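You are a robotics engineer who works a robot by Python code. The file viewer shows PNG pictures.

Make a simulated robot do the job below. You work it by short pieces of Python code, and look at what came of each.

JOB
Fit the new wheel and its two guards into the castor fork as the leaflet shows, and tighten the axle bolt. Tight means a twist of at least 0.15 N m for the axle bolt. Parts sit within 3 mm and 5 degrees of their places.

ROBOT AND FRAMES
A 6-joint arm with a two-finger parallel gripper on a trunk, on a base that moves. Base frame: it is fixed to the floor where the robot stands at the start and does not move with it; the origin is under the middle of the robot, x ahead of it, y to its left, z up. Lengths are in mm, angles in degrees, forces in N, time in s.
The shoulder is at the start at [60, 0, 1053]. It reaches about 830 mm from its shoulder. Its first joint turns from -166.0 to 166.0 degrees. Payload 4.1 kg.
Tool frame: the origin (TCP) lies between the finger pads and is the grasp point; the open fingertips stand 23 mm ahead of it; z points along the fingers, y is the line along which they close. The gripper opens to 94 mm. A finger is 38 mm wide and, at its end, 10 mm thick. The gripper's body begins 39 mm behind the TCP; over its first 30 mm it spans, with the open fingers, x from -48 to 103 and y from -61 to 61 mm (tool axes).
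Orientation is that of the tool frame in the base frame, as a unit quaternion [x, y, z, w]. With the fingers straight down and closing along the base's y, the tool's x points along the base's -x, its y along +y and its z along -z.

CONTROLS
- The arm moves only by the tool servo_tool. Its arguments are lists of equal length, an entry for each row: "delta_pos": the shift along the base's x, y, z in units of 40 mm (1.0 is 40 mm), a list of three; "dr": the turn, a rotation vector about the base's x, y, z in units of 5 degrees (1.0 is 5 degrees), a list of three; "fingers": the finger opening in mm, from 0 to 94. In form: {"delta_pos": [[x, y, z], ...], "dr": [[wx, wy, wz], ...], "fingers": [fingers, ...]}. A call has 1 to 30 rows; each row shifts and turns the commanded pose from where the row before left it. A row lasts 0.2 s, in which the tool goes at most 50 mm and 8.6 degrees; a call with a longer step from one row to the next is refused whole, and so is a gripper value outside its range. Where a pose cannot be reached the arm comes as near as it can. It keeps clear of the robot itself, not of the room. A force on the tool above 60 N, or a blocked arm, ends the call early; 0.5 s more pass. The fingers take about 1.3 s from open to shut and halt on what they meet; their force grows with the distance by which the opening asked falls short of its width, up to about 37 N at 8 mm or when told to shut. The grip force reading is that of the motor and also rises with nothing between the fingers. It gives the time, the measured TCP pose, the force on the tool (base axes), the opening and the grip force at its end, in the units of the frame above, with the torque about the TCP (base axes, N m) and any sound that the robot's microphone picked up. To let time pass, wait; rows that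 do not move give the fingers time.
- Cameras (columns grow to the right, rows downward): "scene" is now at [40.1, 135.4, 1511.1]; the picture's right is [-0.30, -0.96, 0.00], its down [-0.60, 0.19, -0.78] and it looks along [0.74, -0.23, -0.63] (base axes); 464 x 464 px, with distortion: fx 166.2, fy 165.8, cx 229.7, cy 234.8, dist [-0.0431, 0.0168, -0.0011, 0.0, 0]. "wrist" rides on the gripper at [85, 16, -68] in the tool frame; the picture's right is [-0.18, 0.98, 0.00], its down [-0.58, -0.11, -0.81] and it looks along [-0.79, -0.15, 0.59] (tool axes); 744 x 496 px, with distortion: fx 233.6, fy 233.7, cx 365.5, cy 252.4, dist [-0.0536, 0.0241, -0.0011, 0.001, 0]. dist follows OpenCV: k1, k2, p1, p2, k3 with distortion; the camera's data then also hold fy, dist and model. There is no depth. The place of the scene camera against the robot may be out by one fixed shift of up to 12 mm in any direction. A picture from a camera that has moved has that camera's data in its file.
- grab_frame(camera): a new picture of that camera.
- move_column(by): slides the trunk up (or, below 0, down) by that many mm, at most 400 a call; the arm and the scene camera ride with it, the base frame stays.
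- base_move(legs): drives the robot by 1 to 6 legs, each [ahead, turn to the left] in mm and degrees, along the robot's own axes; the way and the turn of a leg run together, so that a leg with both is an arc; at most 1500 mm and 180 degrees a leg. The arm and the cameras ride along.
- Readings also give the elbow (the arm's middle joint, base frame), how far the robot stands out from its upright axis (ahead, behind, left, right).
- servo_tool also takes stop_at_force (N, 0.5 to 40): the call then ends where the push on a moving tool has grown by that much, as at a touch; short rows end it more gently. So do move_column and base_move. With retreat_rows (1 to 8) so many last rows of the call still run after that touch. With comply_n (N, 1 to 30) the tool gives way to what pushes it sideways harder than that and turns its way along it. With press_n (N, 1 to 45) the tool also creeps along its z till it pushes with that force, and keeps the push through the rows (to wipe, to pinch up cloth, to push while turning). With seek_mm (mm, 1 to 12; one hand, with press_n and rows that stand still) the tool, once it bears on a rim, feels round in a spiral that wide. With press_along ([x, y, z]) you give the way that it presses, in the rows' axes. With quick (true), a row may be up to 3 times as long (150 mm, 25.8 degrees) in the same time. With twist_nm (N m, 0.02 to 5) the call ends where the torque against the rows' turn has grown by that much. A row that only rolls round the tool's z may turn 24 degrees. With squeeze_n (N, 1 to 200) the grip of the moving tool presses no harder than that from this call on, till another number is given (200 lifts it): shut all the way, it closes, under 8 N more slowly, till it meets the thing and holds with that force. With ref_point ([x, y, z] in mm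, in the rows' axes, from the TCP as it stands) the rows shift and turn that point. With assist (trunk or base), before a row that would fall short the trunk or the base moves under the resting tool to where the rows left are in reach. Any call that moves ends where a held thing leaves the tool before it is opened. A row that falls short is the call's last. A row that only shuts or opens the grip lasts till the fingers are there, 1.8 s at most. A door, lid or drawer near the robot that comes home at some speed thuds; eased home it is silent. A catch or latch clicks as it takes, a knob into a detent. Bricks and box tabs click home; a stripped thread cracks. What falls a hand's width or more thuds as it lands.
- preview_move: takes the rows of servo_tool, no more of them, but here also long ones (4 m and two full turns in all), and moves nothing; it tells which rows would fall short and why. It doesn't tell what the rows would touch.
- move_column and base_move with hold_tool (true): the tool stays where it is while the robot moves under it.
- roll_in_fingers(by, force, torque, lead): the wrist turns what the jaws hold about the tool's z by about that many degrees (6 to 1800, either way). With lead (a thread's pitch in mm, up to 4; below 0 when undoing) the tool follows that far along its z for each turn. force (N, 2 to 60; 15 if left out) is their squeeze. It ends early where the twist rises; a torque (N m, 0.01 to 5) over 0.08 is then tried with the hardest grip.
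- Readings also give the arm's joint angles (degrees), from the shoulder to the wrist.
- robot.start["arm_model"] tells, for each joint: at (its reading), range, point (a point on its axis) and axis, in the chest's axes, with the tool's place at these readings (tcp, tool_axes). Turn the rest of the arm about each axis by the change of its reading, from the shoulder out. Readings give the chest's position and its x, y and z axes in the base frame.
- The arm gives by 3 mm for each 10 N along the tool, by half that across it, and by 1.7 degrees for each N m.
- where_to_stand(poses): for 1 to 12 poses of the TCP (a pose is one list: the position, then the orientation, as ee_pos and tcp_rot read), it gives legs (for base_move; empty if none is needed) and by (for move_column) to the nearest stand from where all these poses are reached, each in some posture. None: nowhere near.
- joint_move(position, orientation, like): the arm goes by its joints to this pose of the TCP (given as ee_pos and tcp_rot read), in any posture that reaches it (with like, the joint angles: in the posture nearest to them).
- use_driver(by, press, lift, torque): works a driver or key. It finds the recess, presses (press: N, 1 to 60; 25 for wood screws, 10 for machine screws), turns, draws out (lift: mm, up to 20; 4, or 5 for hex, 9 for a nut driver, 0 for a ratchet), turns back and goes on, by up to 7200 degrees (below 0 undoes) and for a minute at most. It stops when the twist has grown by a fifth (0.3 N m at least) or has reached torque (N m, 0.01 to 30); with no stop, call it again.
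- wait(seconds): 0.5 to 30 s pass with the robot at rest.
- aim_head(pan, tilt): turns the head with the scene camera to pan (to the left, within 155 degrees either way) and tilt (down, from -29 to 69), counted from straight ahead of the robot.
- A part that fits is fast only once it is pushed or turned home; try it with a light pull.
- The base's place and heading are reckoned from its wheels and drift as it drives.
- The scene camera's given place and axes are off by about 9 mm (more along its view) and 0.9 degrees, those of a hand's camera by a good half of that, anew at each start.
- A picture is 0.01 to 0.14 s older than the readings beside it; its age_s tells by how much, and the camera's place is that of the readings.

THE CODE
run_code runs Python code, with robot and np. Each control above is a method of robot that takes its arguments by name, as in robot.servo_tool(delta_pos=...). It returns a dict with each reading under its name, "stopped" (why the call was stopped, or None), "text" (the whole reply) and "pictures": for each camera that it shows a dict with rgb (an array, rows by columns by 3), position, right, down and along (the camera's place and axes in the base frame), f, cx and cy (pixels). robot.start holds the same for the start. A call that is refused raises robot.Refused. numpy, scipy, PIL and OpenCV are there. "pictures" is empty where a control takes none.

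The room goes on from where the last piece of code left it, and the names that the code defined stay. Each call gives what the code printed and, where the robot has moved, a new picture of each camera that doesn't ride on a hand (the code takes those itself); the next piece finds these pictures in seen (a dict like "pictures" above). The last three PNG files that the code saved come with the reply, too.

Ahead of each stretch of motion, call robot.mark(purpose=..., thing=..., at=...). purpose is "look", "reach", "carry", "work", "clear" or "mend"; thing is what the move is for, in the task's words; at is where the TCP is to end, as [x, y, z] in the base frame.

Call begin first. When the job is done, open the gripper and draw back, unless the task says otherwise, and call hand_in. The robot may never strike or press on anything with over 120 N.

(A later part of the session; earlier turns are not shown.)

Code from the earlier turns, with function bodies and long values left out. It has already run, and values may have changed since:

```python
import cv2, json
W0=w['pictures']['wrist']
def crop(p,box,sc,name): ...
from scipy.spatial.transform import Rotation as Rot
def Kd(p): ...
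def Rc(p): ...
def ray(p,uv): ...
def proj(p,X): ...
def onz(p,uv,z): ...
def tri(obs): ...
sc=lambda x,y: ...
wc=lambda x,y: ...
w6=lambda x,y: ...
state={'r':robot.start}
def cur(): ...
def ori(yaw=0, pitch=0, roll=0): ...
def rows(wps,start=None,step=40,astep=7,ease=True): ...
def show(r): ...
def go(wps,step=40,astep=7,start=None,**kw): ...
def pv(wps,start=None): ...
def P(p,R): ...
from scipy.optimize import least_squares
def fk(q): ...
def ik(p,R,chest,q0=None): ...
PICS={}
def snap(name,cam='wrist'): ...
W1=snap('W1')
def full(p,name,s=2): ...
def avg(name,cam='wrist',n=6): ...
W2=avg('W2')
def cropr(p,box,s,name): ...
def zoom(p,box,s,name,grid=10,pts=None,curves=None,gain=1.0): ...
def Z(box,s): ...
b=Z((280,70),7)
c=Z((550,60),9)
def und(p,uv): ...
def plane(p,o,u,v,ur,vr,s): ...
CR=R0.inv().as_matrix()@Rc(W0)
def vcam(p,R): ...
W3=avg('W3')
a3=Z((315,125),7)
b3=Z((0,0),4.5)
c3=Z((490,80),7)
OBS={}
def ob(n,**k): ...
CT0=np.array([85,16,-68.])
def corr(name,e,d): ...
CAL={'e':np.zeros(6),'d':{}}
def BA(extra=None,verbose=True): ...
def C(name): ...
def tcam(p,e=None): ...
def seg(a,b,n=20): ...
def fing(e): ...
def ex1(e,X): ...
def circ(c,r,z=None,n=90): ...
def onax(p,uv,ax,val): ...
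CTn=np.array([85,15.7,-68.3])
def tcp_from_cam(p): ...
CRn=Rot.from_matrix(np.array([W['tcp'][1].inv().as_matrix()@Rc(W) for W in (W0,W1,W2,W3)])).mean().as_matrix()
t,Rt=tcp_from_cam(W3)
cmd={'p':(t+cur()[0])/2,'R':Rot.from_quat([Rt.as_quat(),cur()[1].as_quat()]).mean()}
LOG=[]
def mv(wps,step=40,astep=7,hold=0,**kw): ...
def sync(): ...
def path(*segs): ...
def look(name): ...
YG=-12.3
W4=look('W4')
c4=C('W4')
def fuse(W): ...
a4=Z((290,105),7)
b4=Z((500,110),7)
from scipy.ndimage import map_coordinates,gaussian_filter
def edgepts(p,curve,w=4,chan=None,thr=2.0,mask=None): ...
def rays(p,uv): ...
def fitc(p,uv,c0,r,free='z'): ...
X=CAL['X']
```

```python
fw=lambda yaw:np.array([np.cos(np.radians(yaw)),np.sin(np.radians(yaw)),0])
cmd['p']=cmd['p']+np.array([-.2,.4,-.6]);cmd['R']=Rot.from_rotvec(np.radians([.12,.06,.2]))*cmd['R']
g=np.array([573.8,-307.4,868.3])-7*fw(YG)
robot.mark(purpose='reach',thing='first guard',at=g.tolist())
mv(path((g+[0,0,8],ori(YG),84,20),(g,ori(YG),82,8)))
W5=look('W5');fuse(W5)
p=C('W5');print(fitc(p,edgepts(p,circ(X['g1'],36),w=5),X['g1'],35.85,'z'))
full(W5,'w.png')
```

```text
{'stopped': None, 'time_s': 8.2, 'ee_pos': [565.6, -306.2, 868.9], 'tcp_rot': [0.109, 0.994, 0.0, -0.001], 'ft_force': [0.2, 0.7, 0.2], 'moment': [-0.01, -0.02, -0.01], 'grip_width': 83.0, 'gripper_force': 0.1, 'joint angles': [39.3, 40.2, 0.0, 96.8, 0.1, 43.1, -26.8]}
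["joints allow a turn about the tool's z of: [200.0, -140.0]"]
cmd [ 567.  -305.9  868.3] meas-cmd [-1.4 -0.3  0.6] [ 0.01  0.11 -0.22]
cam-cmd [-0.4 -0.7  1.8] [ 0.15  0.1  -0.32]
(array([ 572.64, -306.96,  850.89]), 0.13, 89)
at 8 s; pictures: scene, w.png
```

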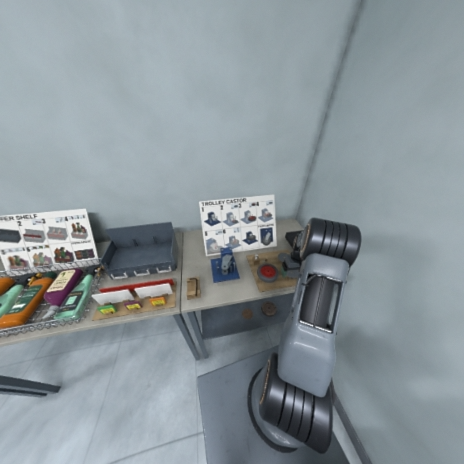

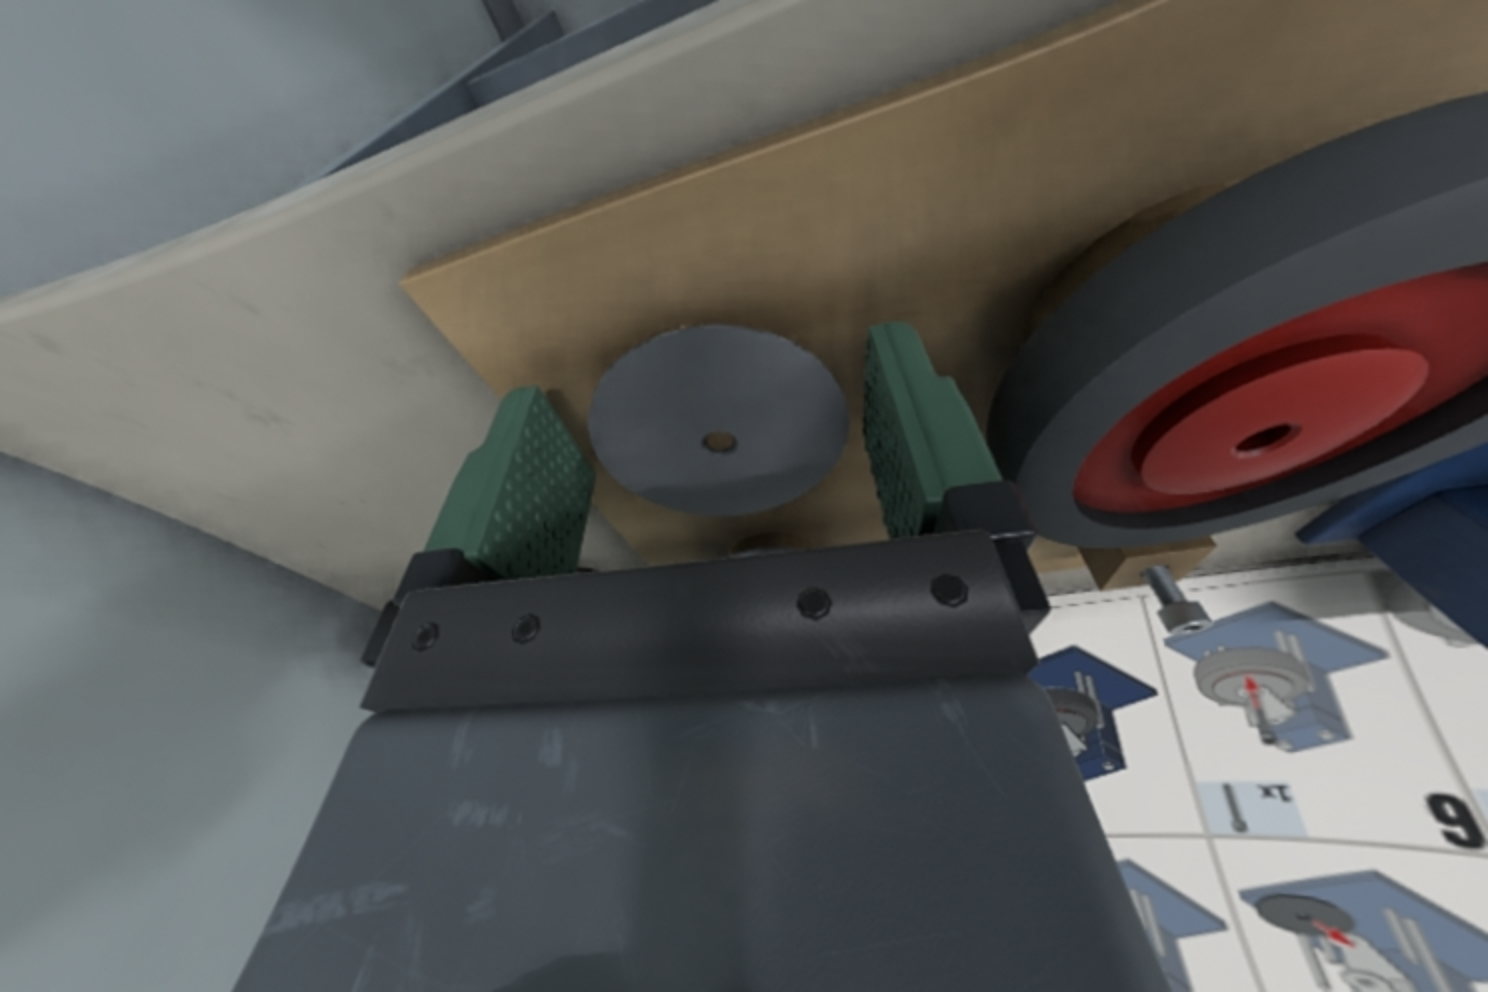

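```python
mv([(cmd['p'],None,0)],squeeze_n=14)
W6=look('W6');fuse(W6)
def intool(W,c0,r=35.85,w=5,mask=None):
    tc=tcam(W); c=np.array(c0,float)
    for i in range(2):
        c,res,n=fitc(tc,edgepts(tc,circ(c,r),w=w if i==0 else 2.5,mask=mask),c,r,'z')
    return c,res,n
print(intool(W5,[-7,0,18.6]),intool(W6,[-7,0,18.6]))
if 66<state['r']['grip_width']<74:
    H=np.array([666.5,4.7,0]);pre=H-72*fw(YG)+[0,0,900]
    robot.mark(purpose='carry',thing='first guard',at=(H-7*fw(YG)+[0,0,889]).tolist())
    mv(path((cmd['p']+[0,0,10],None,0,10),([568,-295,920],None,0,25),([585,-60,920],None,0,35),(pre,None,0,22)))
    W7=look('W7');fuse(W7);print(intool(W7,[-7,0,18.6]));full(W7,'w.png')
```

```text
{'stopped': None, 'time_s': 10.1, 'ee_pos': [566.8, -305.5, 869.3], 'tcp_rot': [0.109, 0.994, 0.0, 0.0], 'ft_force': [-0.6, 0.7, -0.1], 'moment': [0.0, -0.01, 0.0], 'grip_width': 70.4, 'gripper_force': 11.1, 'joint angles': [39.2, 40.2, 0.0, 96.9, 0.1, 43.0, -26.8]}
['mean force: [-0.11, 0.01, -0.01]', "joints allow a turn about the tool's z of: [200.0, -140.0]"]
cmd [ 567.  -305.9  868.3] meas-cmd [-0.2  0.4  1. ] [ 0.    0.   -0.22]
cam-cmd [-0.1 -1.   1.4] [ 0.15  0.07 -0.23]
(array([-6.51,  0.86, 18.51]), 0.17, 89) (array([-6.51, -0.25, 18.37]), 0.22, 88)
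{'stopped': None, 'time_s': 14.2, 'ee_pos': [597.4, 19.4, 900.8], 'tcp_rot': [0.109, 0.994, 0.0, 0.0], 'ft_force': [-0.5, 0.2, 0.0], 'moment': [0.01, 0.03, 0.02], 'grip_width': 70.4, 'gripper_force': 11.0, 'joint angles': [-2.8, 25.6, 0.0, 116.0, -0.2, 38.4, 15.5]}
["joints allow a turn about the tool's z of: [150.0, -180.0]"]
cmd [596.2  20.  900. ] meas-cmd [ 1.2 -0.6  0.8] [ 0.    0.   -0.22]
cam-cmd [-1.2  0.2  0.9] [-0.09 -0.01 -0.25]
(array([-6.  , -0.09, 17.96]), 0.18, 86)
at 14 s; pictures: scene, w.png
```

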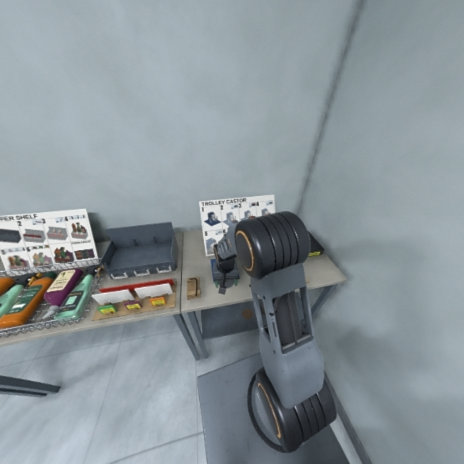

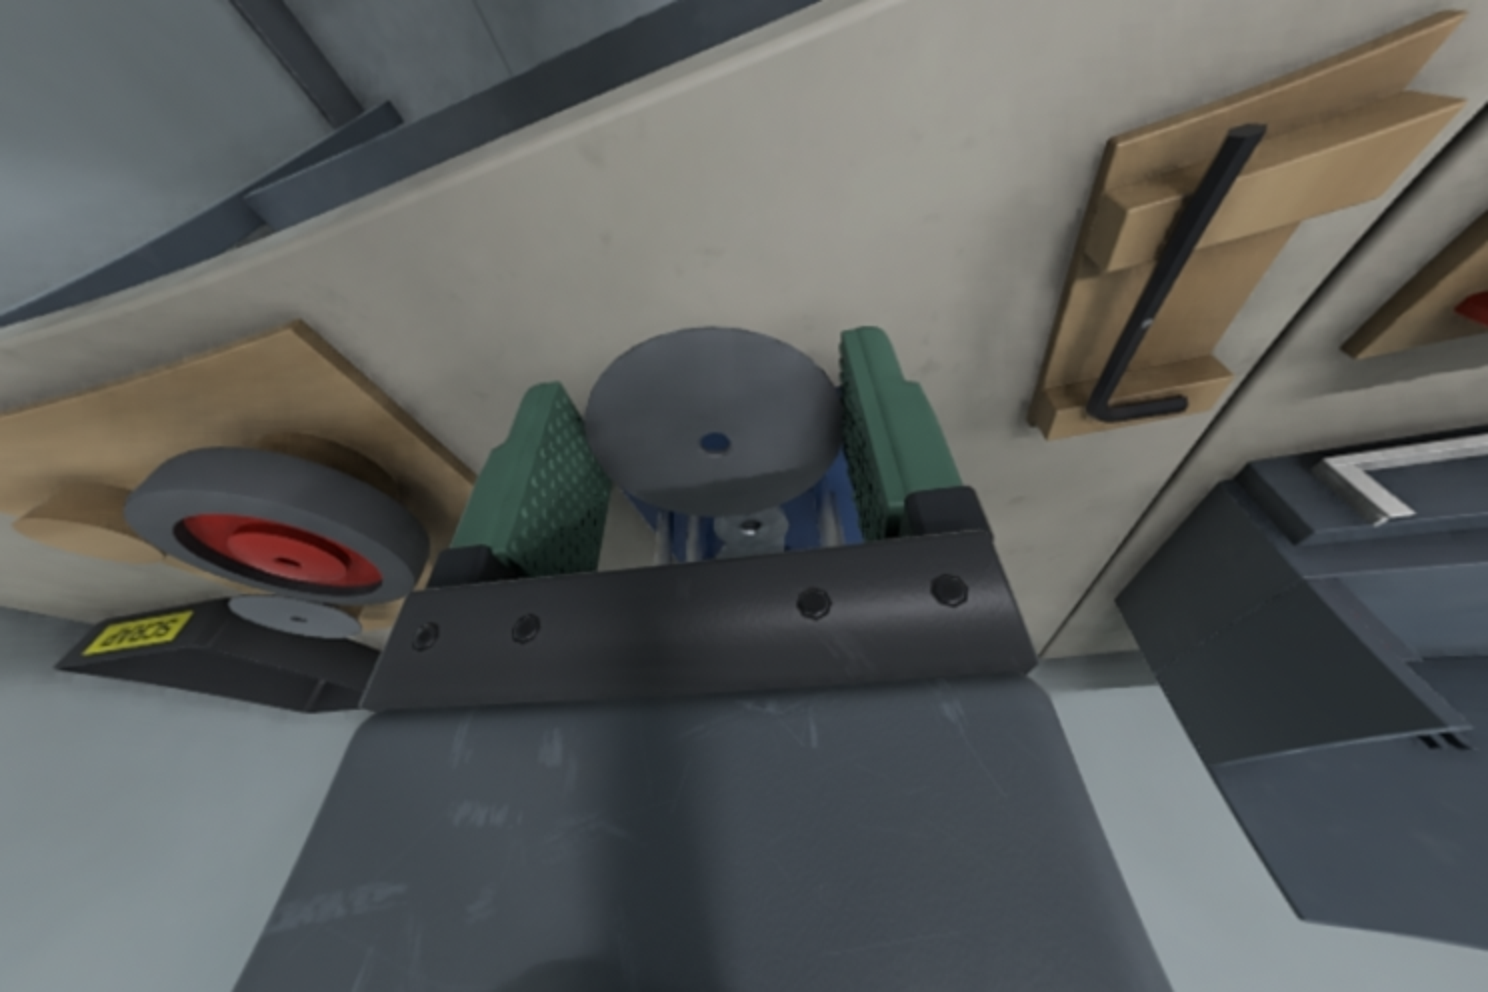

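```python
c7=C('W7');X=CAL['X']
zoom(c7,(310,235,440,295),9,'a.png',gain=1.6,pts=[X['lo']],curves=[circ(X['lo'],15)])
zoom(c7,(505,0,744,230),5,'b.png',gain=1.3,pts=[X[k] for k in('keyend','kb1','kb2','kb3')])
zoom(c7,(100,150,220,325),6,'c.png',gain=1.5,pts=[X[k] for k in('wheel','g2','bc1')])
```

```text
at 14 s; pictures: a.png, b.png, c.png
```

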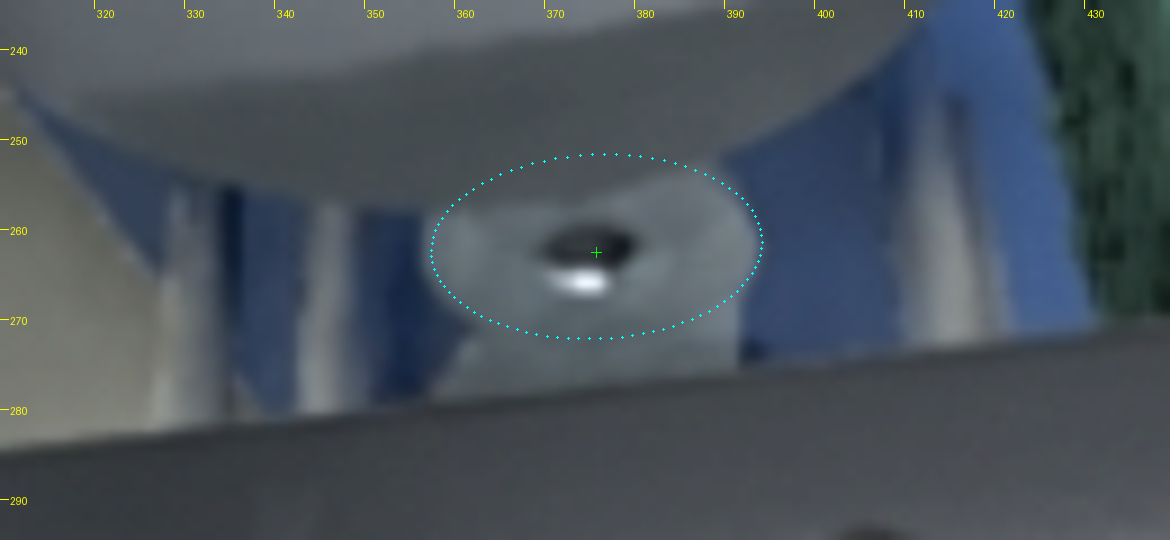

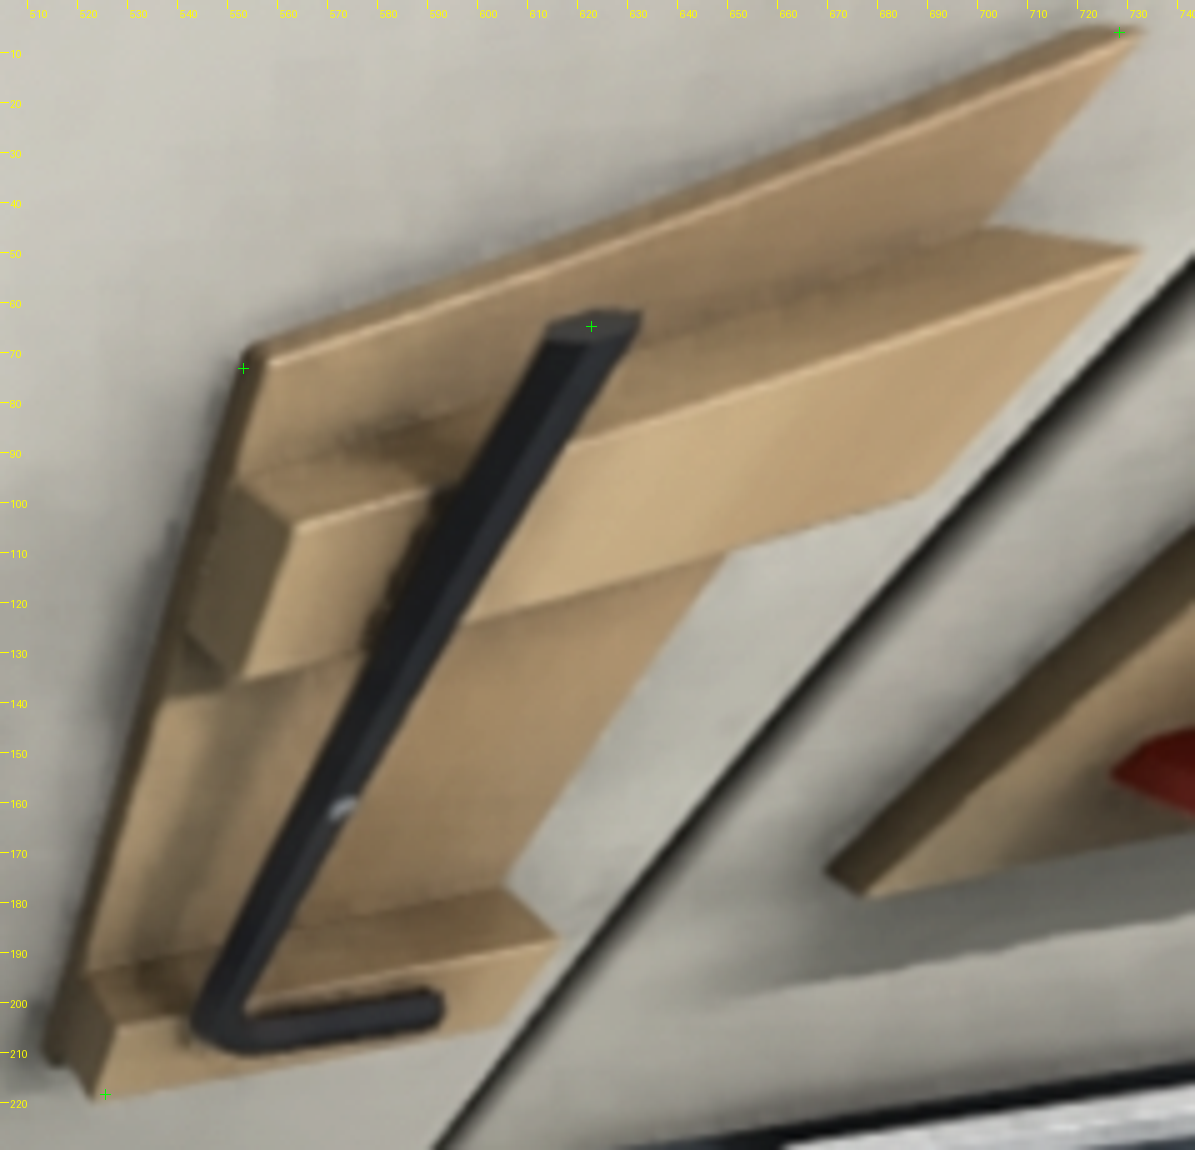

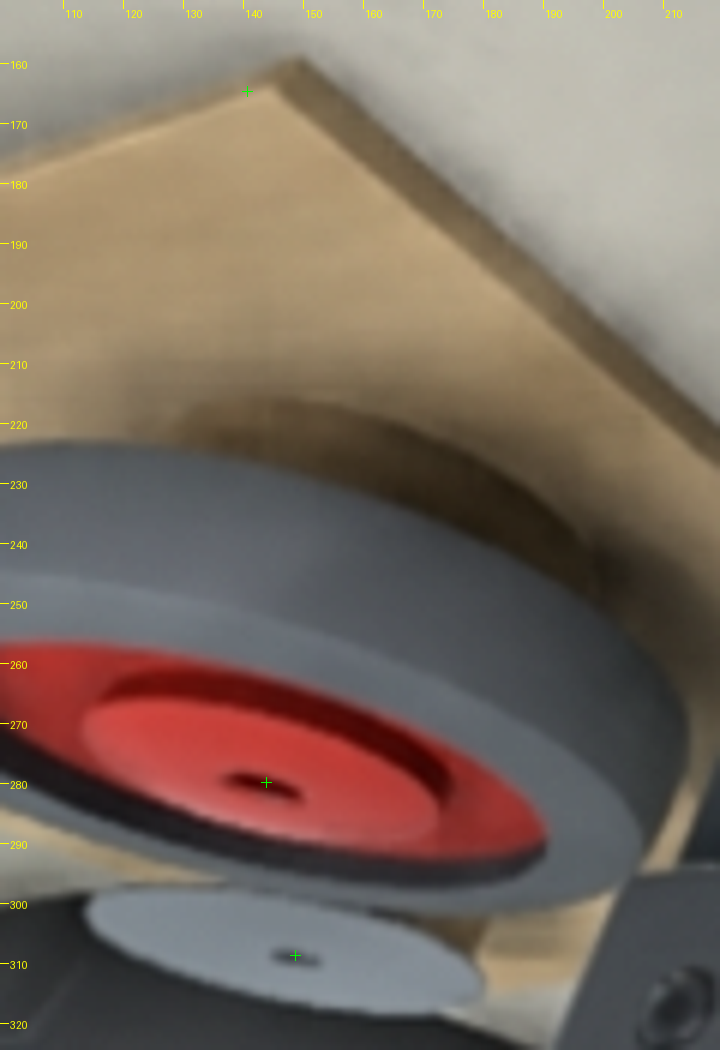

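```python
a7=Z((310,235),9);b7=Z((505,0),5);cc7=Z((100,150),6)
ob('lo',W7=a7(588,258));ob('keyend',W7=b7(595,325));ob('kb1',W7=b7(270,362));ob('kb2',W7=b7(1148,30));ob('kb3',W7=b7(93,1103))
ob('wheel',W7=cc7(262,790));ob('g2',W7=cc7(296,958));ob('bc1',W7=cc7(270,88))
ob('kb4',W7=b7(297,525),W3=c3(712,310),W1=c(492,266));ob('kb5',W7=b7(1146,248),W3=c3(1124,369),W1=c(875,216));ob('kb6',W7=b7(561,937),W3=c3(476,768),W1=c(503,671))
ob('lo',W3=a3(642,535))
ob('g1',W5=tuple(proj(tcam(W5),[-6.51,.86,18.51])[0]))
ob('wheel',W5=wc(1267,440));ob('bc2',W5=wc(401,283))
BA(ex1)
X=CAL['X'];c7=C('W7');wz=X['wheel']
cv=[circ(wz,20.8),circ(wz,35.5,wz[2]-1),circ(wz,48,wz[2]-1),circ(wz,50,wz[2]-7),circ(wz,50,wz[2]-19),circ(wz,48,wz[2]-25),circ(wz,30,826)]
zoom(c7,(50,200,220,325),7,'c.png',gain=1.5,curves=cv)
zoom(C('W4'),(460,0,744,240),4.5,'b.png',gain=1.5,curves=cv)
zoom(C('W5'),(480,30,744,290),4.5,'a.png',gain=1.5,curves=cv)
```

```text
e [ 0.72  5.11 -5.17  0.13  0.19  0.79] [0.48 0.4  0.58 0.15 0.14 0.12] cost 33.3
wheel [ 599.8 -188.4  874.1] [0.7 0.5 0.8]
g1 [ 573.8 -307.2  850.3] [0.9 0.6 1.1]
g2 [ 669.  -326.4  850.4] [1.1 0.8 1.1]
washer [ 698.5 -221.6  825.1] [5.5 1.  6.9]
bolt [ 702.9 -176.   882.2] [1.  0.6 0.9]
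bc1 [ 540.  -121.2  825.5] [0.7 0.7 0.9]
bc2 [ 509.3 -368.   825.6] [0.8 0.9 1. ]
jigfl [654.   65.6 825.7] [1.2 1.  1.2]
jigfr [638.4 -61.8 825.7] [1.  0.7 1.2]
jigbr [785.1 -79.3 825.8] [1.3 0.8 1.2]
jigbl [800.6  48.  825.6] [1.6 1.1 1.2]
keyend [597.3 156.2 841.7] [1.1 1.2 1.5]
kb1 [597.1 139.5 823.9] [1.1 1.1 1.5]
kb2 [604.2 198.3 824. ] [1.3 1.8 1.9]
kb3 [699.  126.9 838.5] [1.6 1.1 1.4]
up [665.6   4.2 904.7] [1.  0.6 0.9]
lo [665.6   4.2 868.3] [1.  0.6 1. ]
pinR [682.7 -47.1 892. ] [1.6 0.7 1.2]
pinL [712.8  29.3 892.1] [2.  1.1 1.4]
lfbr [ 784.4 -350.7  822.6] [1.7 1.3 1.5]
lfbl [835.6  66.9 822.6] [2.  1.6 1.6]
lfx [ 864.6 -250.5  945.1] [3.4 1.5 2.2]
blk1 [ 691.1 -159.7  857.8] [1.  0.6 0.9]
blk2 [ 687.4 -189.1  857.4] [1.  0.6 0.9]
kb4 [607.6 137.8 838.5] [1.1 1.1 1.4]
kb5 [615.  196.9 838.1] [1.3 1.7 1.7]
kb6 [689.7 188.  837.4] [1.6 1.5 1.6]
{'W0': [-0.7, 0.2, 0.3, 0.0, -0.1, 0.1], 'W1': [0.4, -0.1, 0.1, -0.0, -0.0, -0.0], 'W2': [-0.8, 0.2, 0.5, -0.0, 0.0, 0.0], 'W3': [-0.4, -0.4, -0.3, 0.0, 0.0, -0.0], 'W4': [0.3, 0.3, -0.0, 0.1, -0.0, -0.0], 'W5': [0.5, 0.0, -0.2, -0.0, -0.0, -0.0], 'W7': [0.0, -0.0, -0.3, -0.0, 0.0, -0.0]}
{}
at 14 s; pictures: c.png, b.png, a.png
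```

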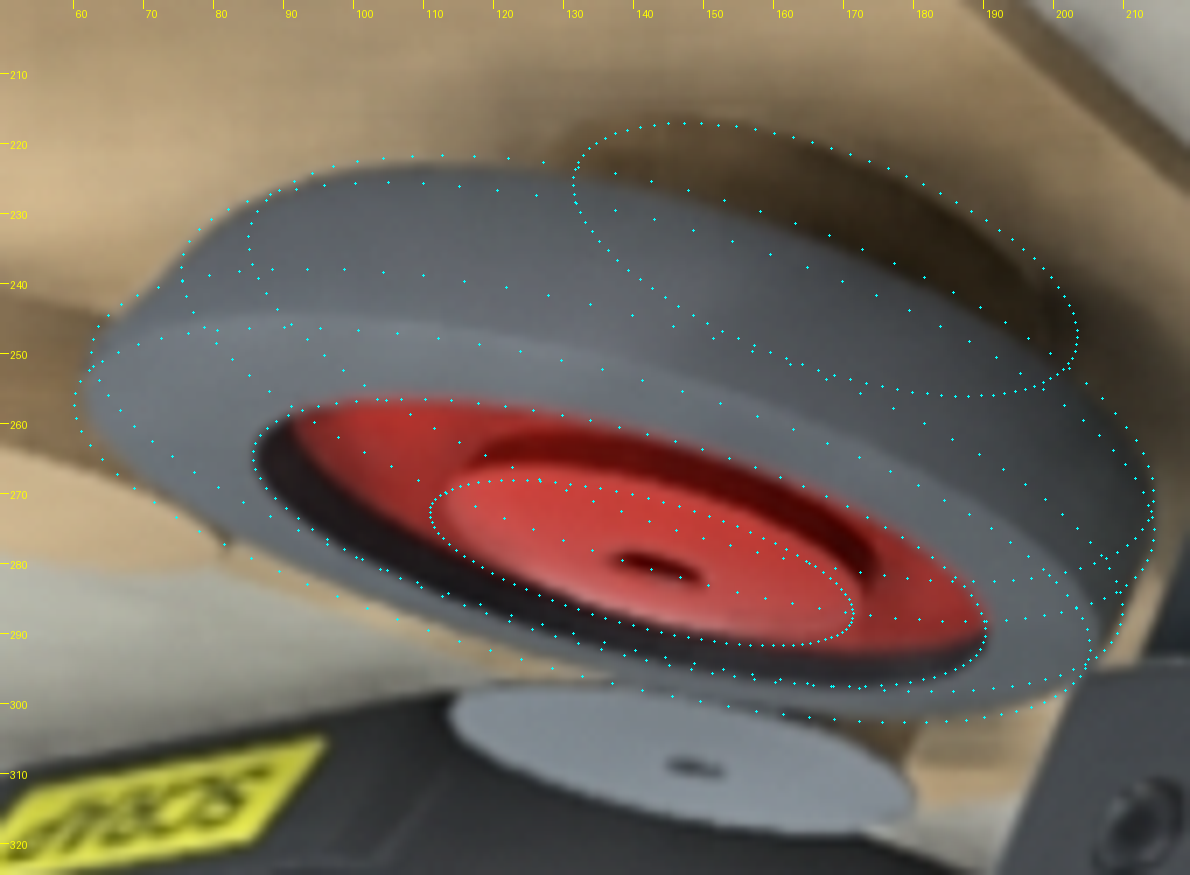

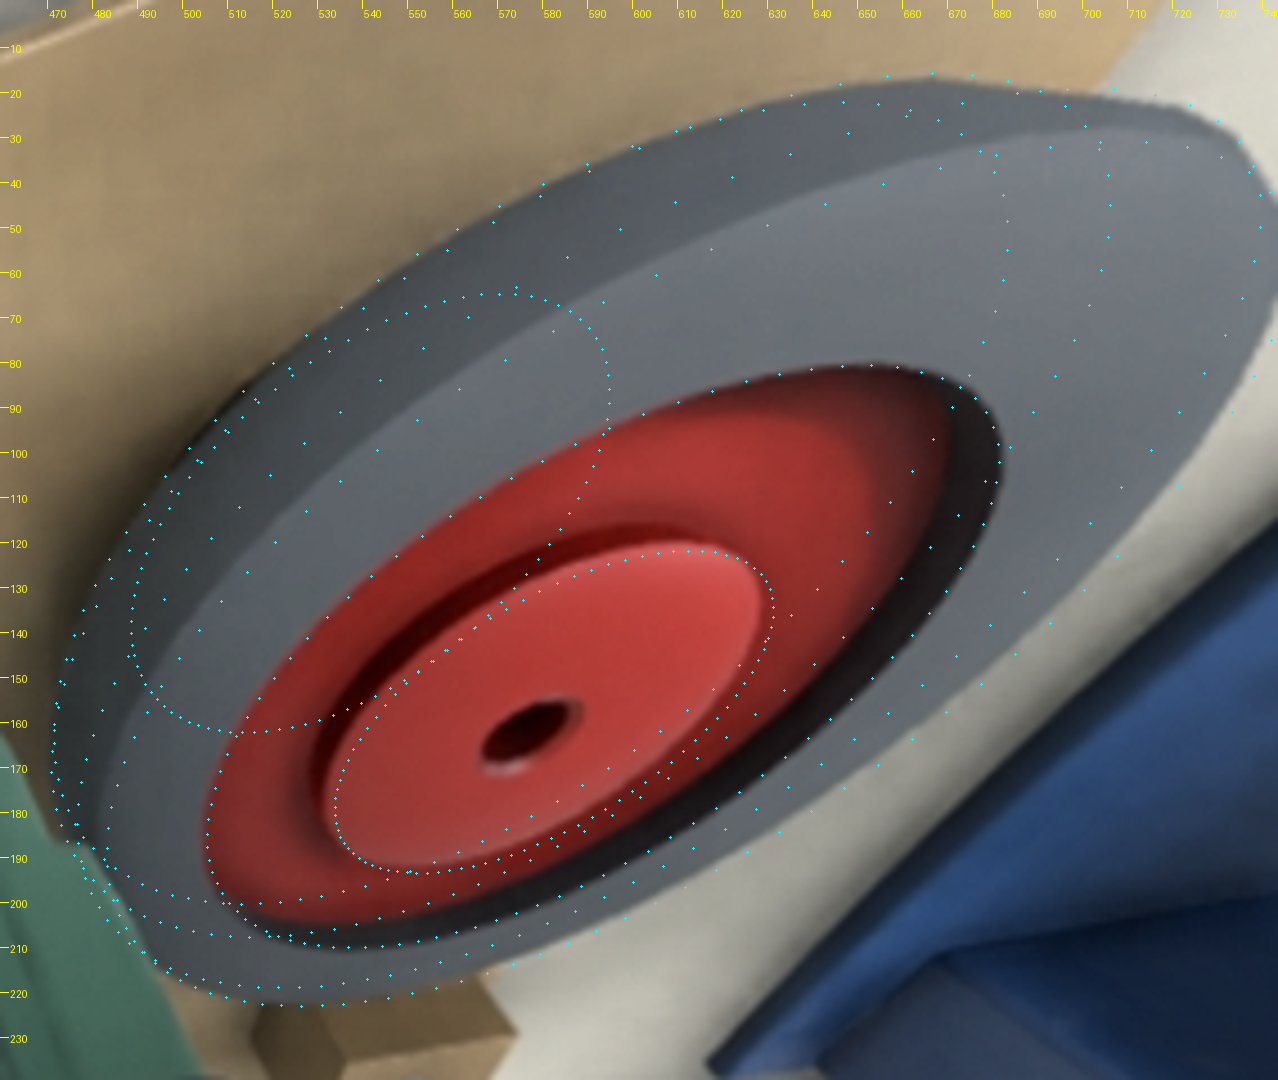

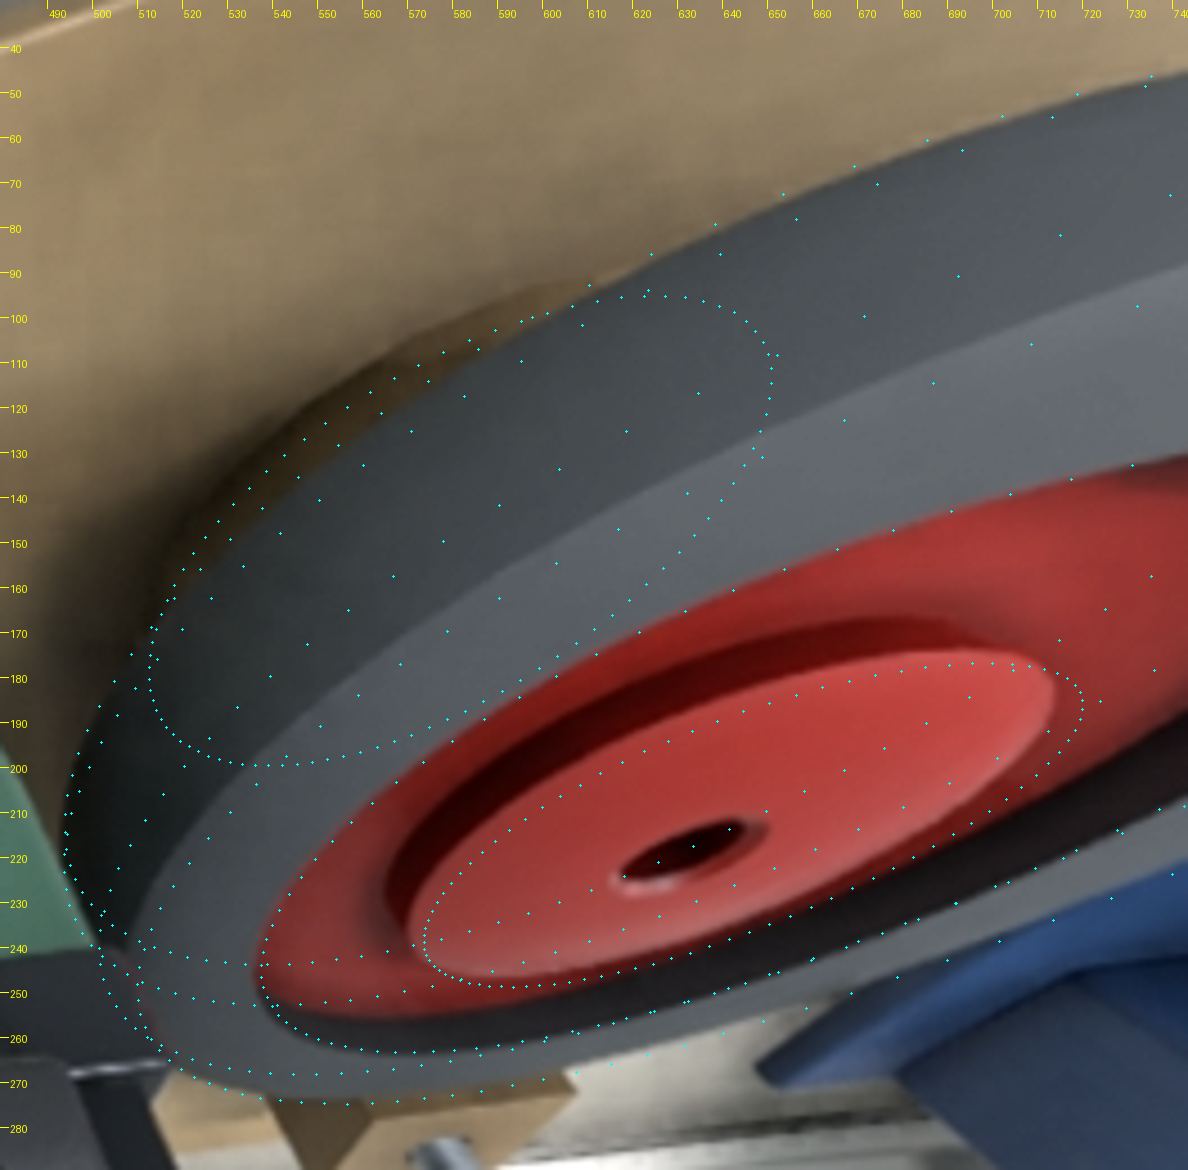

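```python
cmd['p']=cmd['p']+np.array([-.2,-.1,.9]);cmd['R']=Rot.from_rotvec(np.radians([0,0,-.22]))*cmd['R']
H=np.array([665.6,4.2,0]);fin=H-6.3*fw(YG)+[0,0,888.5]
mv(path((fin-55*fw(YG)+[0,0,6],None,0,15),(fin-12*fw(YG)+[0,0,3],None,0,12),(fin-3*fw(YG)+[0,0,1.5],None,0,5)),hold=2)
W8=look('W8');fuse(W8);print(intool(W8,[-6.3,0,18.2]))
c8=C('W8');U=X['up'];L=X['lo']
zoom(c8,(270,150,450,290),7,'a.png',gain=1.6,pts=[L],curves=[circ(U,15),circ(L,4.5,870.3)])
```

```text
{'stopped': None, 'time_s': 16.6, 'ee_pos': [657.0, 7.0, 889.9], 'tcp_rot': [0.109, 0.994, 0.001, 0.0], 'ft_force': [-0.8, 0.7, 0.5], 'moment': [-0.04, 0.02, 0.02], 'grip_width': 70.4, 'gripper_force': 11.4, 'joint angles': [-0.6, 34.9, 0.0, 101.9, 0.0, 43.2, 13.1]}
['mean force: [-0.07, 0.26, -0.11]', "joints allow a turn about the tool's z of: [160.0, -180.0]"]
cmd [656.5   6.2 890. ] meas-cmd [ 0.5  0.8 -0.1] [ 0.11 -0.01  0.  ]
cam-cmd [-0.9 -0.9  1.9] [-0.01  0.07 -0.01]
(array([-5.93, -0.05, 18.03]), 0.19, 81)
at 17 s; pictures: scene, a.png
```

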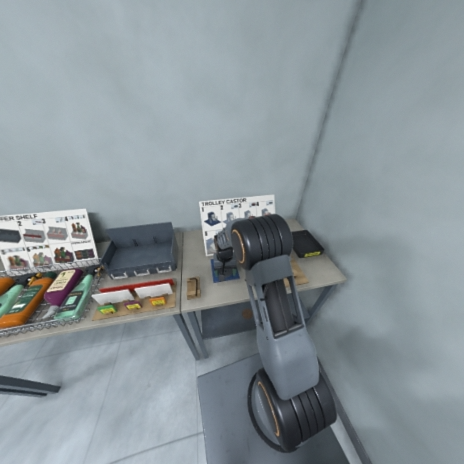

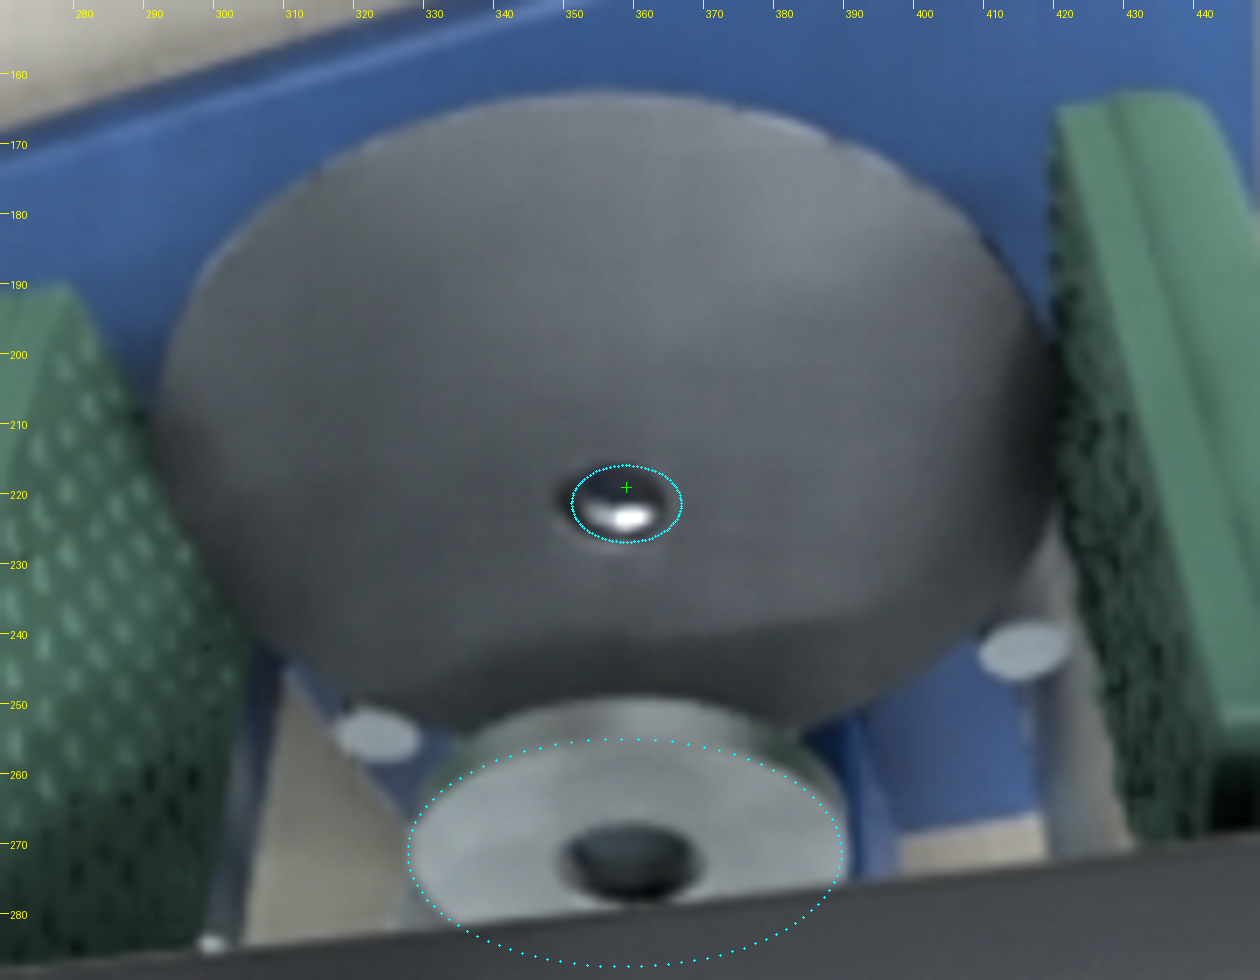

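```python
a8=Z((270,150),7)
ob('up',W8=a8(632,864));ob('sR',W8=a8(378,735),W3=a3(346,632));ob('sL',W8=a8(1024,650),W3=a3(758,674))
def ex2(e,X): return np.r_[ex1(e,X),(X['sR'][2]-X['sL'][2])/.2,(X['pinR'][2]-X['pinL'][2])/.2]
BA(ex2,False);X=CAL['X']
for k in('up','lo','sR','sL'):print(k,X[k].round(1),np.hypot(*(X[k]-X['lo'])[:2]).round(2))
def tcp(name):
    p,R=PICS[name]['fused'];d=CAL['d'].get(name,np.zeros(6));R2=Rot.from_rotvec(np.radians(d[3:]))*R
    return p+R.apply(CT0)+d[:3]-R2.apply(CT0),R2
p,R=tcp('W8');print(p.round(2),cmd['p'],'guard',(p+R.apply([-6.05,-.05,18.1])).round(2))
full(W8,'w.png')
```

```text
e [ 0.72  5.07 -5.16  0.13  0.21  0.8 ] [0.48 0.39 0.57 0.15 0.13 0.11] cost 33.5
{}
up [665.7   4.4 904.7] 0.03
lo [665.7   4.4 868.3] 0.0
sR [684.3 -31.3 870.7] 40.26
sL [697.5  29.3 870.7] 40.41
[656.33   5.86 890.92] [656.51347616   6.18118259 890.        ] guard [662.21   4.51 872.82]
at 17 s; pictures: w.png
```

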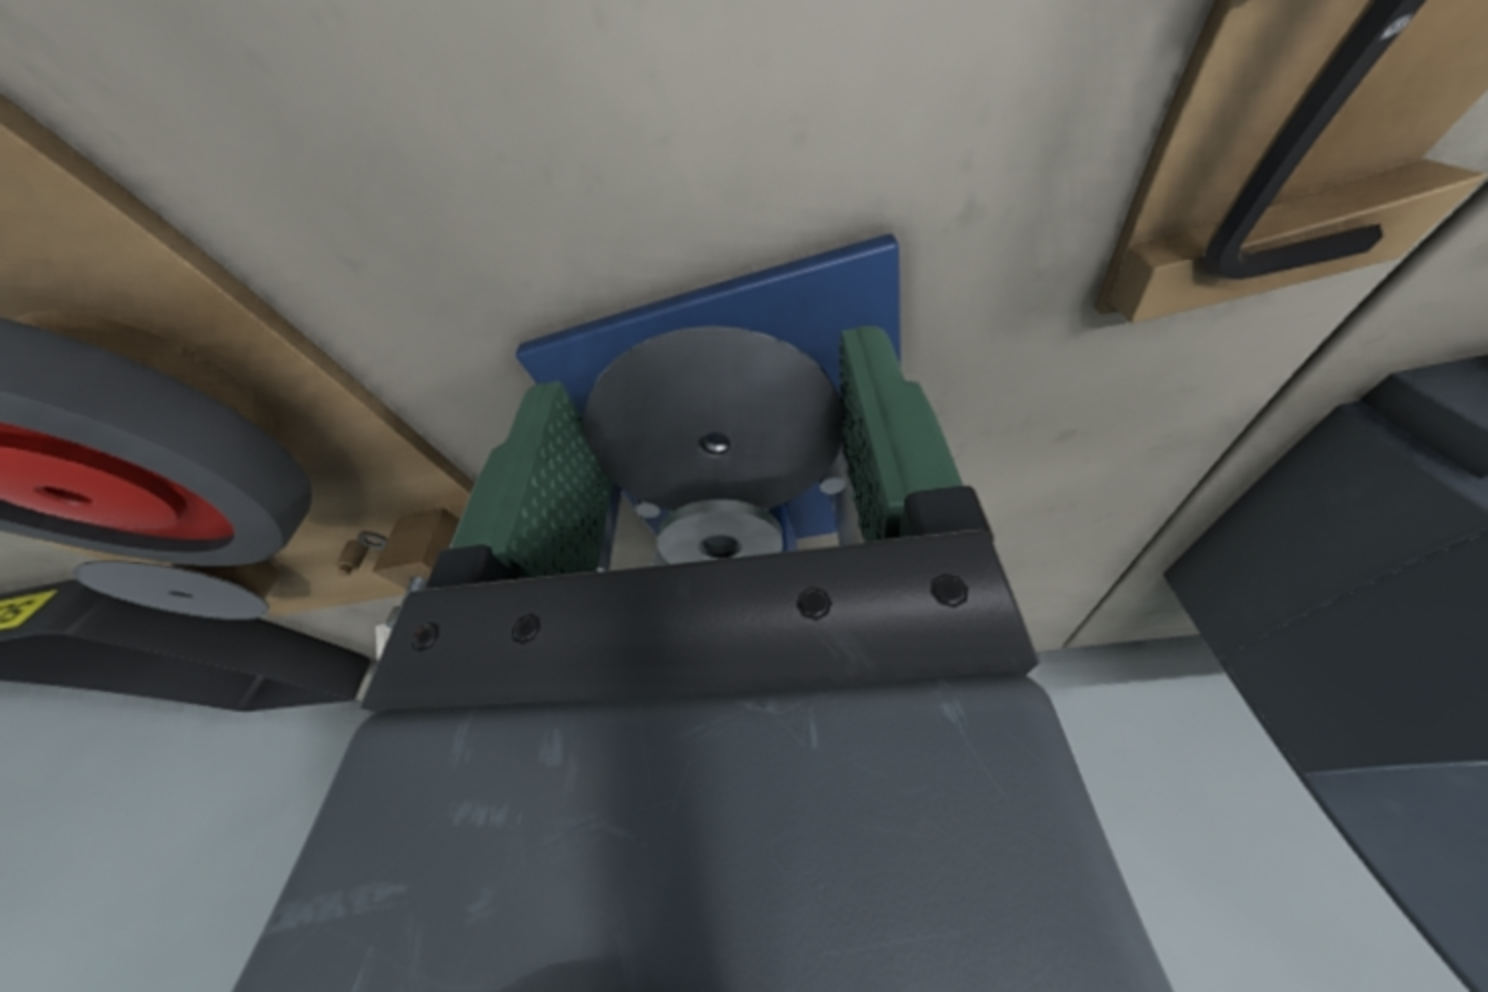

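```python
cmd['p']=np.array([656.35,5.9,890.8])
p1=cmd['p']+[1.4,.35,-1]
mv(path((p1,None,0,2),(p1+[0,0,-2.4],None,0,.6)),hold=2,stop_at_force=2)
W9=look('W9');fuse(W9);print(intool(W9,[-6.3,0,18.2]))
c9=C('W9');U=X['up'];L=X['lo']
zoom(c9,(270,150,450,290),7,'a.png',gain=1.6,pts=[L,X['sR'],X['sL'],U],curves=[circ(U,15),circ(L,4.5,870.3)])
```

```text
{'stopped': "stopped in row 4: the force on the tool changed by as much as was asked; the commanded pose now lies on the row's line, as far along as the tool got", 'time_s': 17.8, 'ee_pos': [657.1, 7.0, 889.2], 'tcp_rot': [0.109, 0.994, 0.0, 0.0], 'ft_force': [-0.6, 0.4, 0.6], 'moment': [-0.01, 0.01, -0.02], 'grip_width': 70.4, 'gripper_force': 11.1, 'joint angles': [-0.6, 35.3, 0.0, 101.5, 0.1, 43.3, 13.1]}
["joints allow a turn about the tool's z of: [160.0, -180.0]", "stopped in row 4: the force on the tool changed by as much as was asked; the commanded pose now lies on the row's line, as far along as the tool got"]
cmd [657.8   6.2 887.4] meas-cmd [-0.6  0.8  1.8] [0. 0. 0.]
cam-cmd [-0.1 -0.8  0.7] [ 0.07  0.16 -0.07]
(array([-6.02, -0.08, 18.19]), 0.24, 82)
at 18 s; pictures: scene, a.png
```

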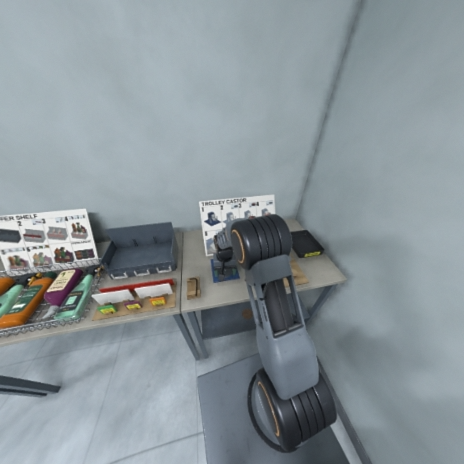

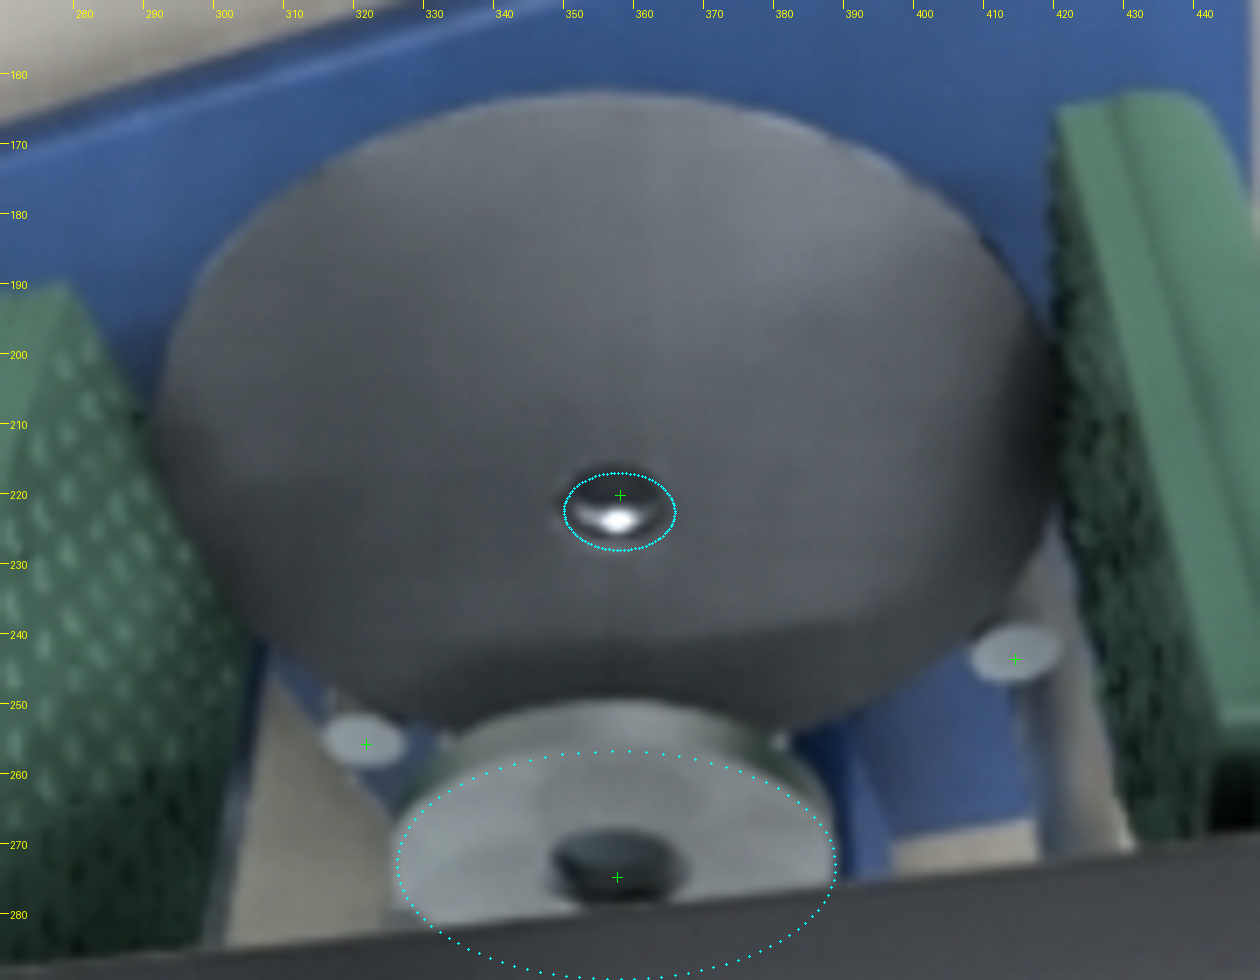

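```python
ob('up',W9=a8(619,869));ob('sR',W9=a8(363,740));ob('sL',W9=a8(1016,652))
def track(src,dst,names,win=9):
    # carry observations over between similar pictures
    g0=cv2.cvtColor(PICS[src]['rgb'],cv2.COLOR_RGB2GRAY);g1=cv2.cvtColor(PICS[dst]['rgb'],cv2.COLOR_RGB2GRAY)
    for n in names:
        u0=np.array([OBS[n][src]],np.float32);u1=(u0+proj(C(dst),CAL['X'][n])-proj(C(src),CAL['X'][n])).astype(np.float32)
        u,st,er=cv2.calcOpticalFlowPyrLK(g0,g1,u0.reshape(1,1,2),u1.reshape(1,1,2).copy(),winSize=(2*win+1,2*win+1),maxLevel=0,flags=cv2.OPTFLOW_USE_INITIAL_FLOW)
        if st[0,0] and np.linalg.norm(u[0]-u1)<4: OBS[n][dst]=tuple(u[0,0].astype(float))
        else: print('lost',n)
ob('jigfl',W8=wc(899,245));ob('jigfr',W8=wc(515,357));ob('kb3',W8=wc(1133,323));ob('kb6',W8=wc(1486,175))
track('W8','W9',['jigfl','jigfr','kb3'])
BA(ex2,False);X=CAL['X']
p,R=tcp('W9');gp=p+R.apply([-6.05,-.05,18.1]);print(p.round(2),'guard',gp.round(2),X['lo'].round(2),X['sR'].round(2),X['sL'].round(2),[np.hypot(*(X[k]-gp)[:2]).round(2) for k in('sR','sL')])
cmd['p']=p.copy();cmd['R']=ori(YG)
d=X['lo']-gp;d[2]=0;print(d)
mv(path((cmd['p']+d-.5*fw(YG),None,0,.8),(cmd['p']+d+1.6*fw(YG),None,0,.45)),hold=2,stop_at_force=2.5)
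W10=look('W10');fuse(W10);print(intool(W10,[-6.3,0,18.2]))
U=X['up'];L=X['lo']
zoom(C('W10'),(270,150,450,290),7,'a.png',gain=1.6,pts=[X['sR'],X['sL'],U],curves=[circ(U,15)])
```

```text
e [ 0.76  4.93 -5.18  0.12  0.27  0.82] [0.47 0.38 0.57 0.14 0.13 0.11] cost 36.2
{}
[657.68   6.34 889.57] guard [663.55   5.   871.46] [665.44   4.54 868.52] [683.87 -31.14 870.94] [696.9   29.32 870.93] [np.float64(41.46), np.float64(41.27)]
[ 1.88566276 -0.45658397  0.        ]
{'stopped': "stopped in row 4: the force on the tool changed by as much as was asked; the commanded pose now lies on the row's line, as far along as the tool got", 'time_s': 19.0, 'ee_pos': [659.2, 7.9, 889.2], 'tcp_rot': [0.109, 0.994, 0.0, 0.0], 'ft_force': [-0.2, -0.9, 0.2], 'moment': [-0.02, 0.0, 0.02], 'grip_width': 70.4, 'gripper_force': 10.9, 'joint angles': [-0.7, 35.5, 0.0, 101.1, 0.1, 43.5, 13.1]}
["joints allow a turn about the tool's z of: [160.0, -180.0]", "stopped in row 4: the force on the tool changed by as much as was asked; the commanded pose now lies on the row's line, as far along as the tool got"]
cmd [661.1   5.5 889.6] meas-cmd [-1.9  2.4 -0.4] [ 0.    0.   -0.22]
cam-cmd [-0.7 -2.3 -0.8] [ 0.07  0.11 -0.09]
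(array([-5.86, -0.02, 17.92]), 0.22, 80)
at 19 s; pictures: scene, a.png
```

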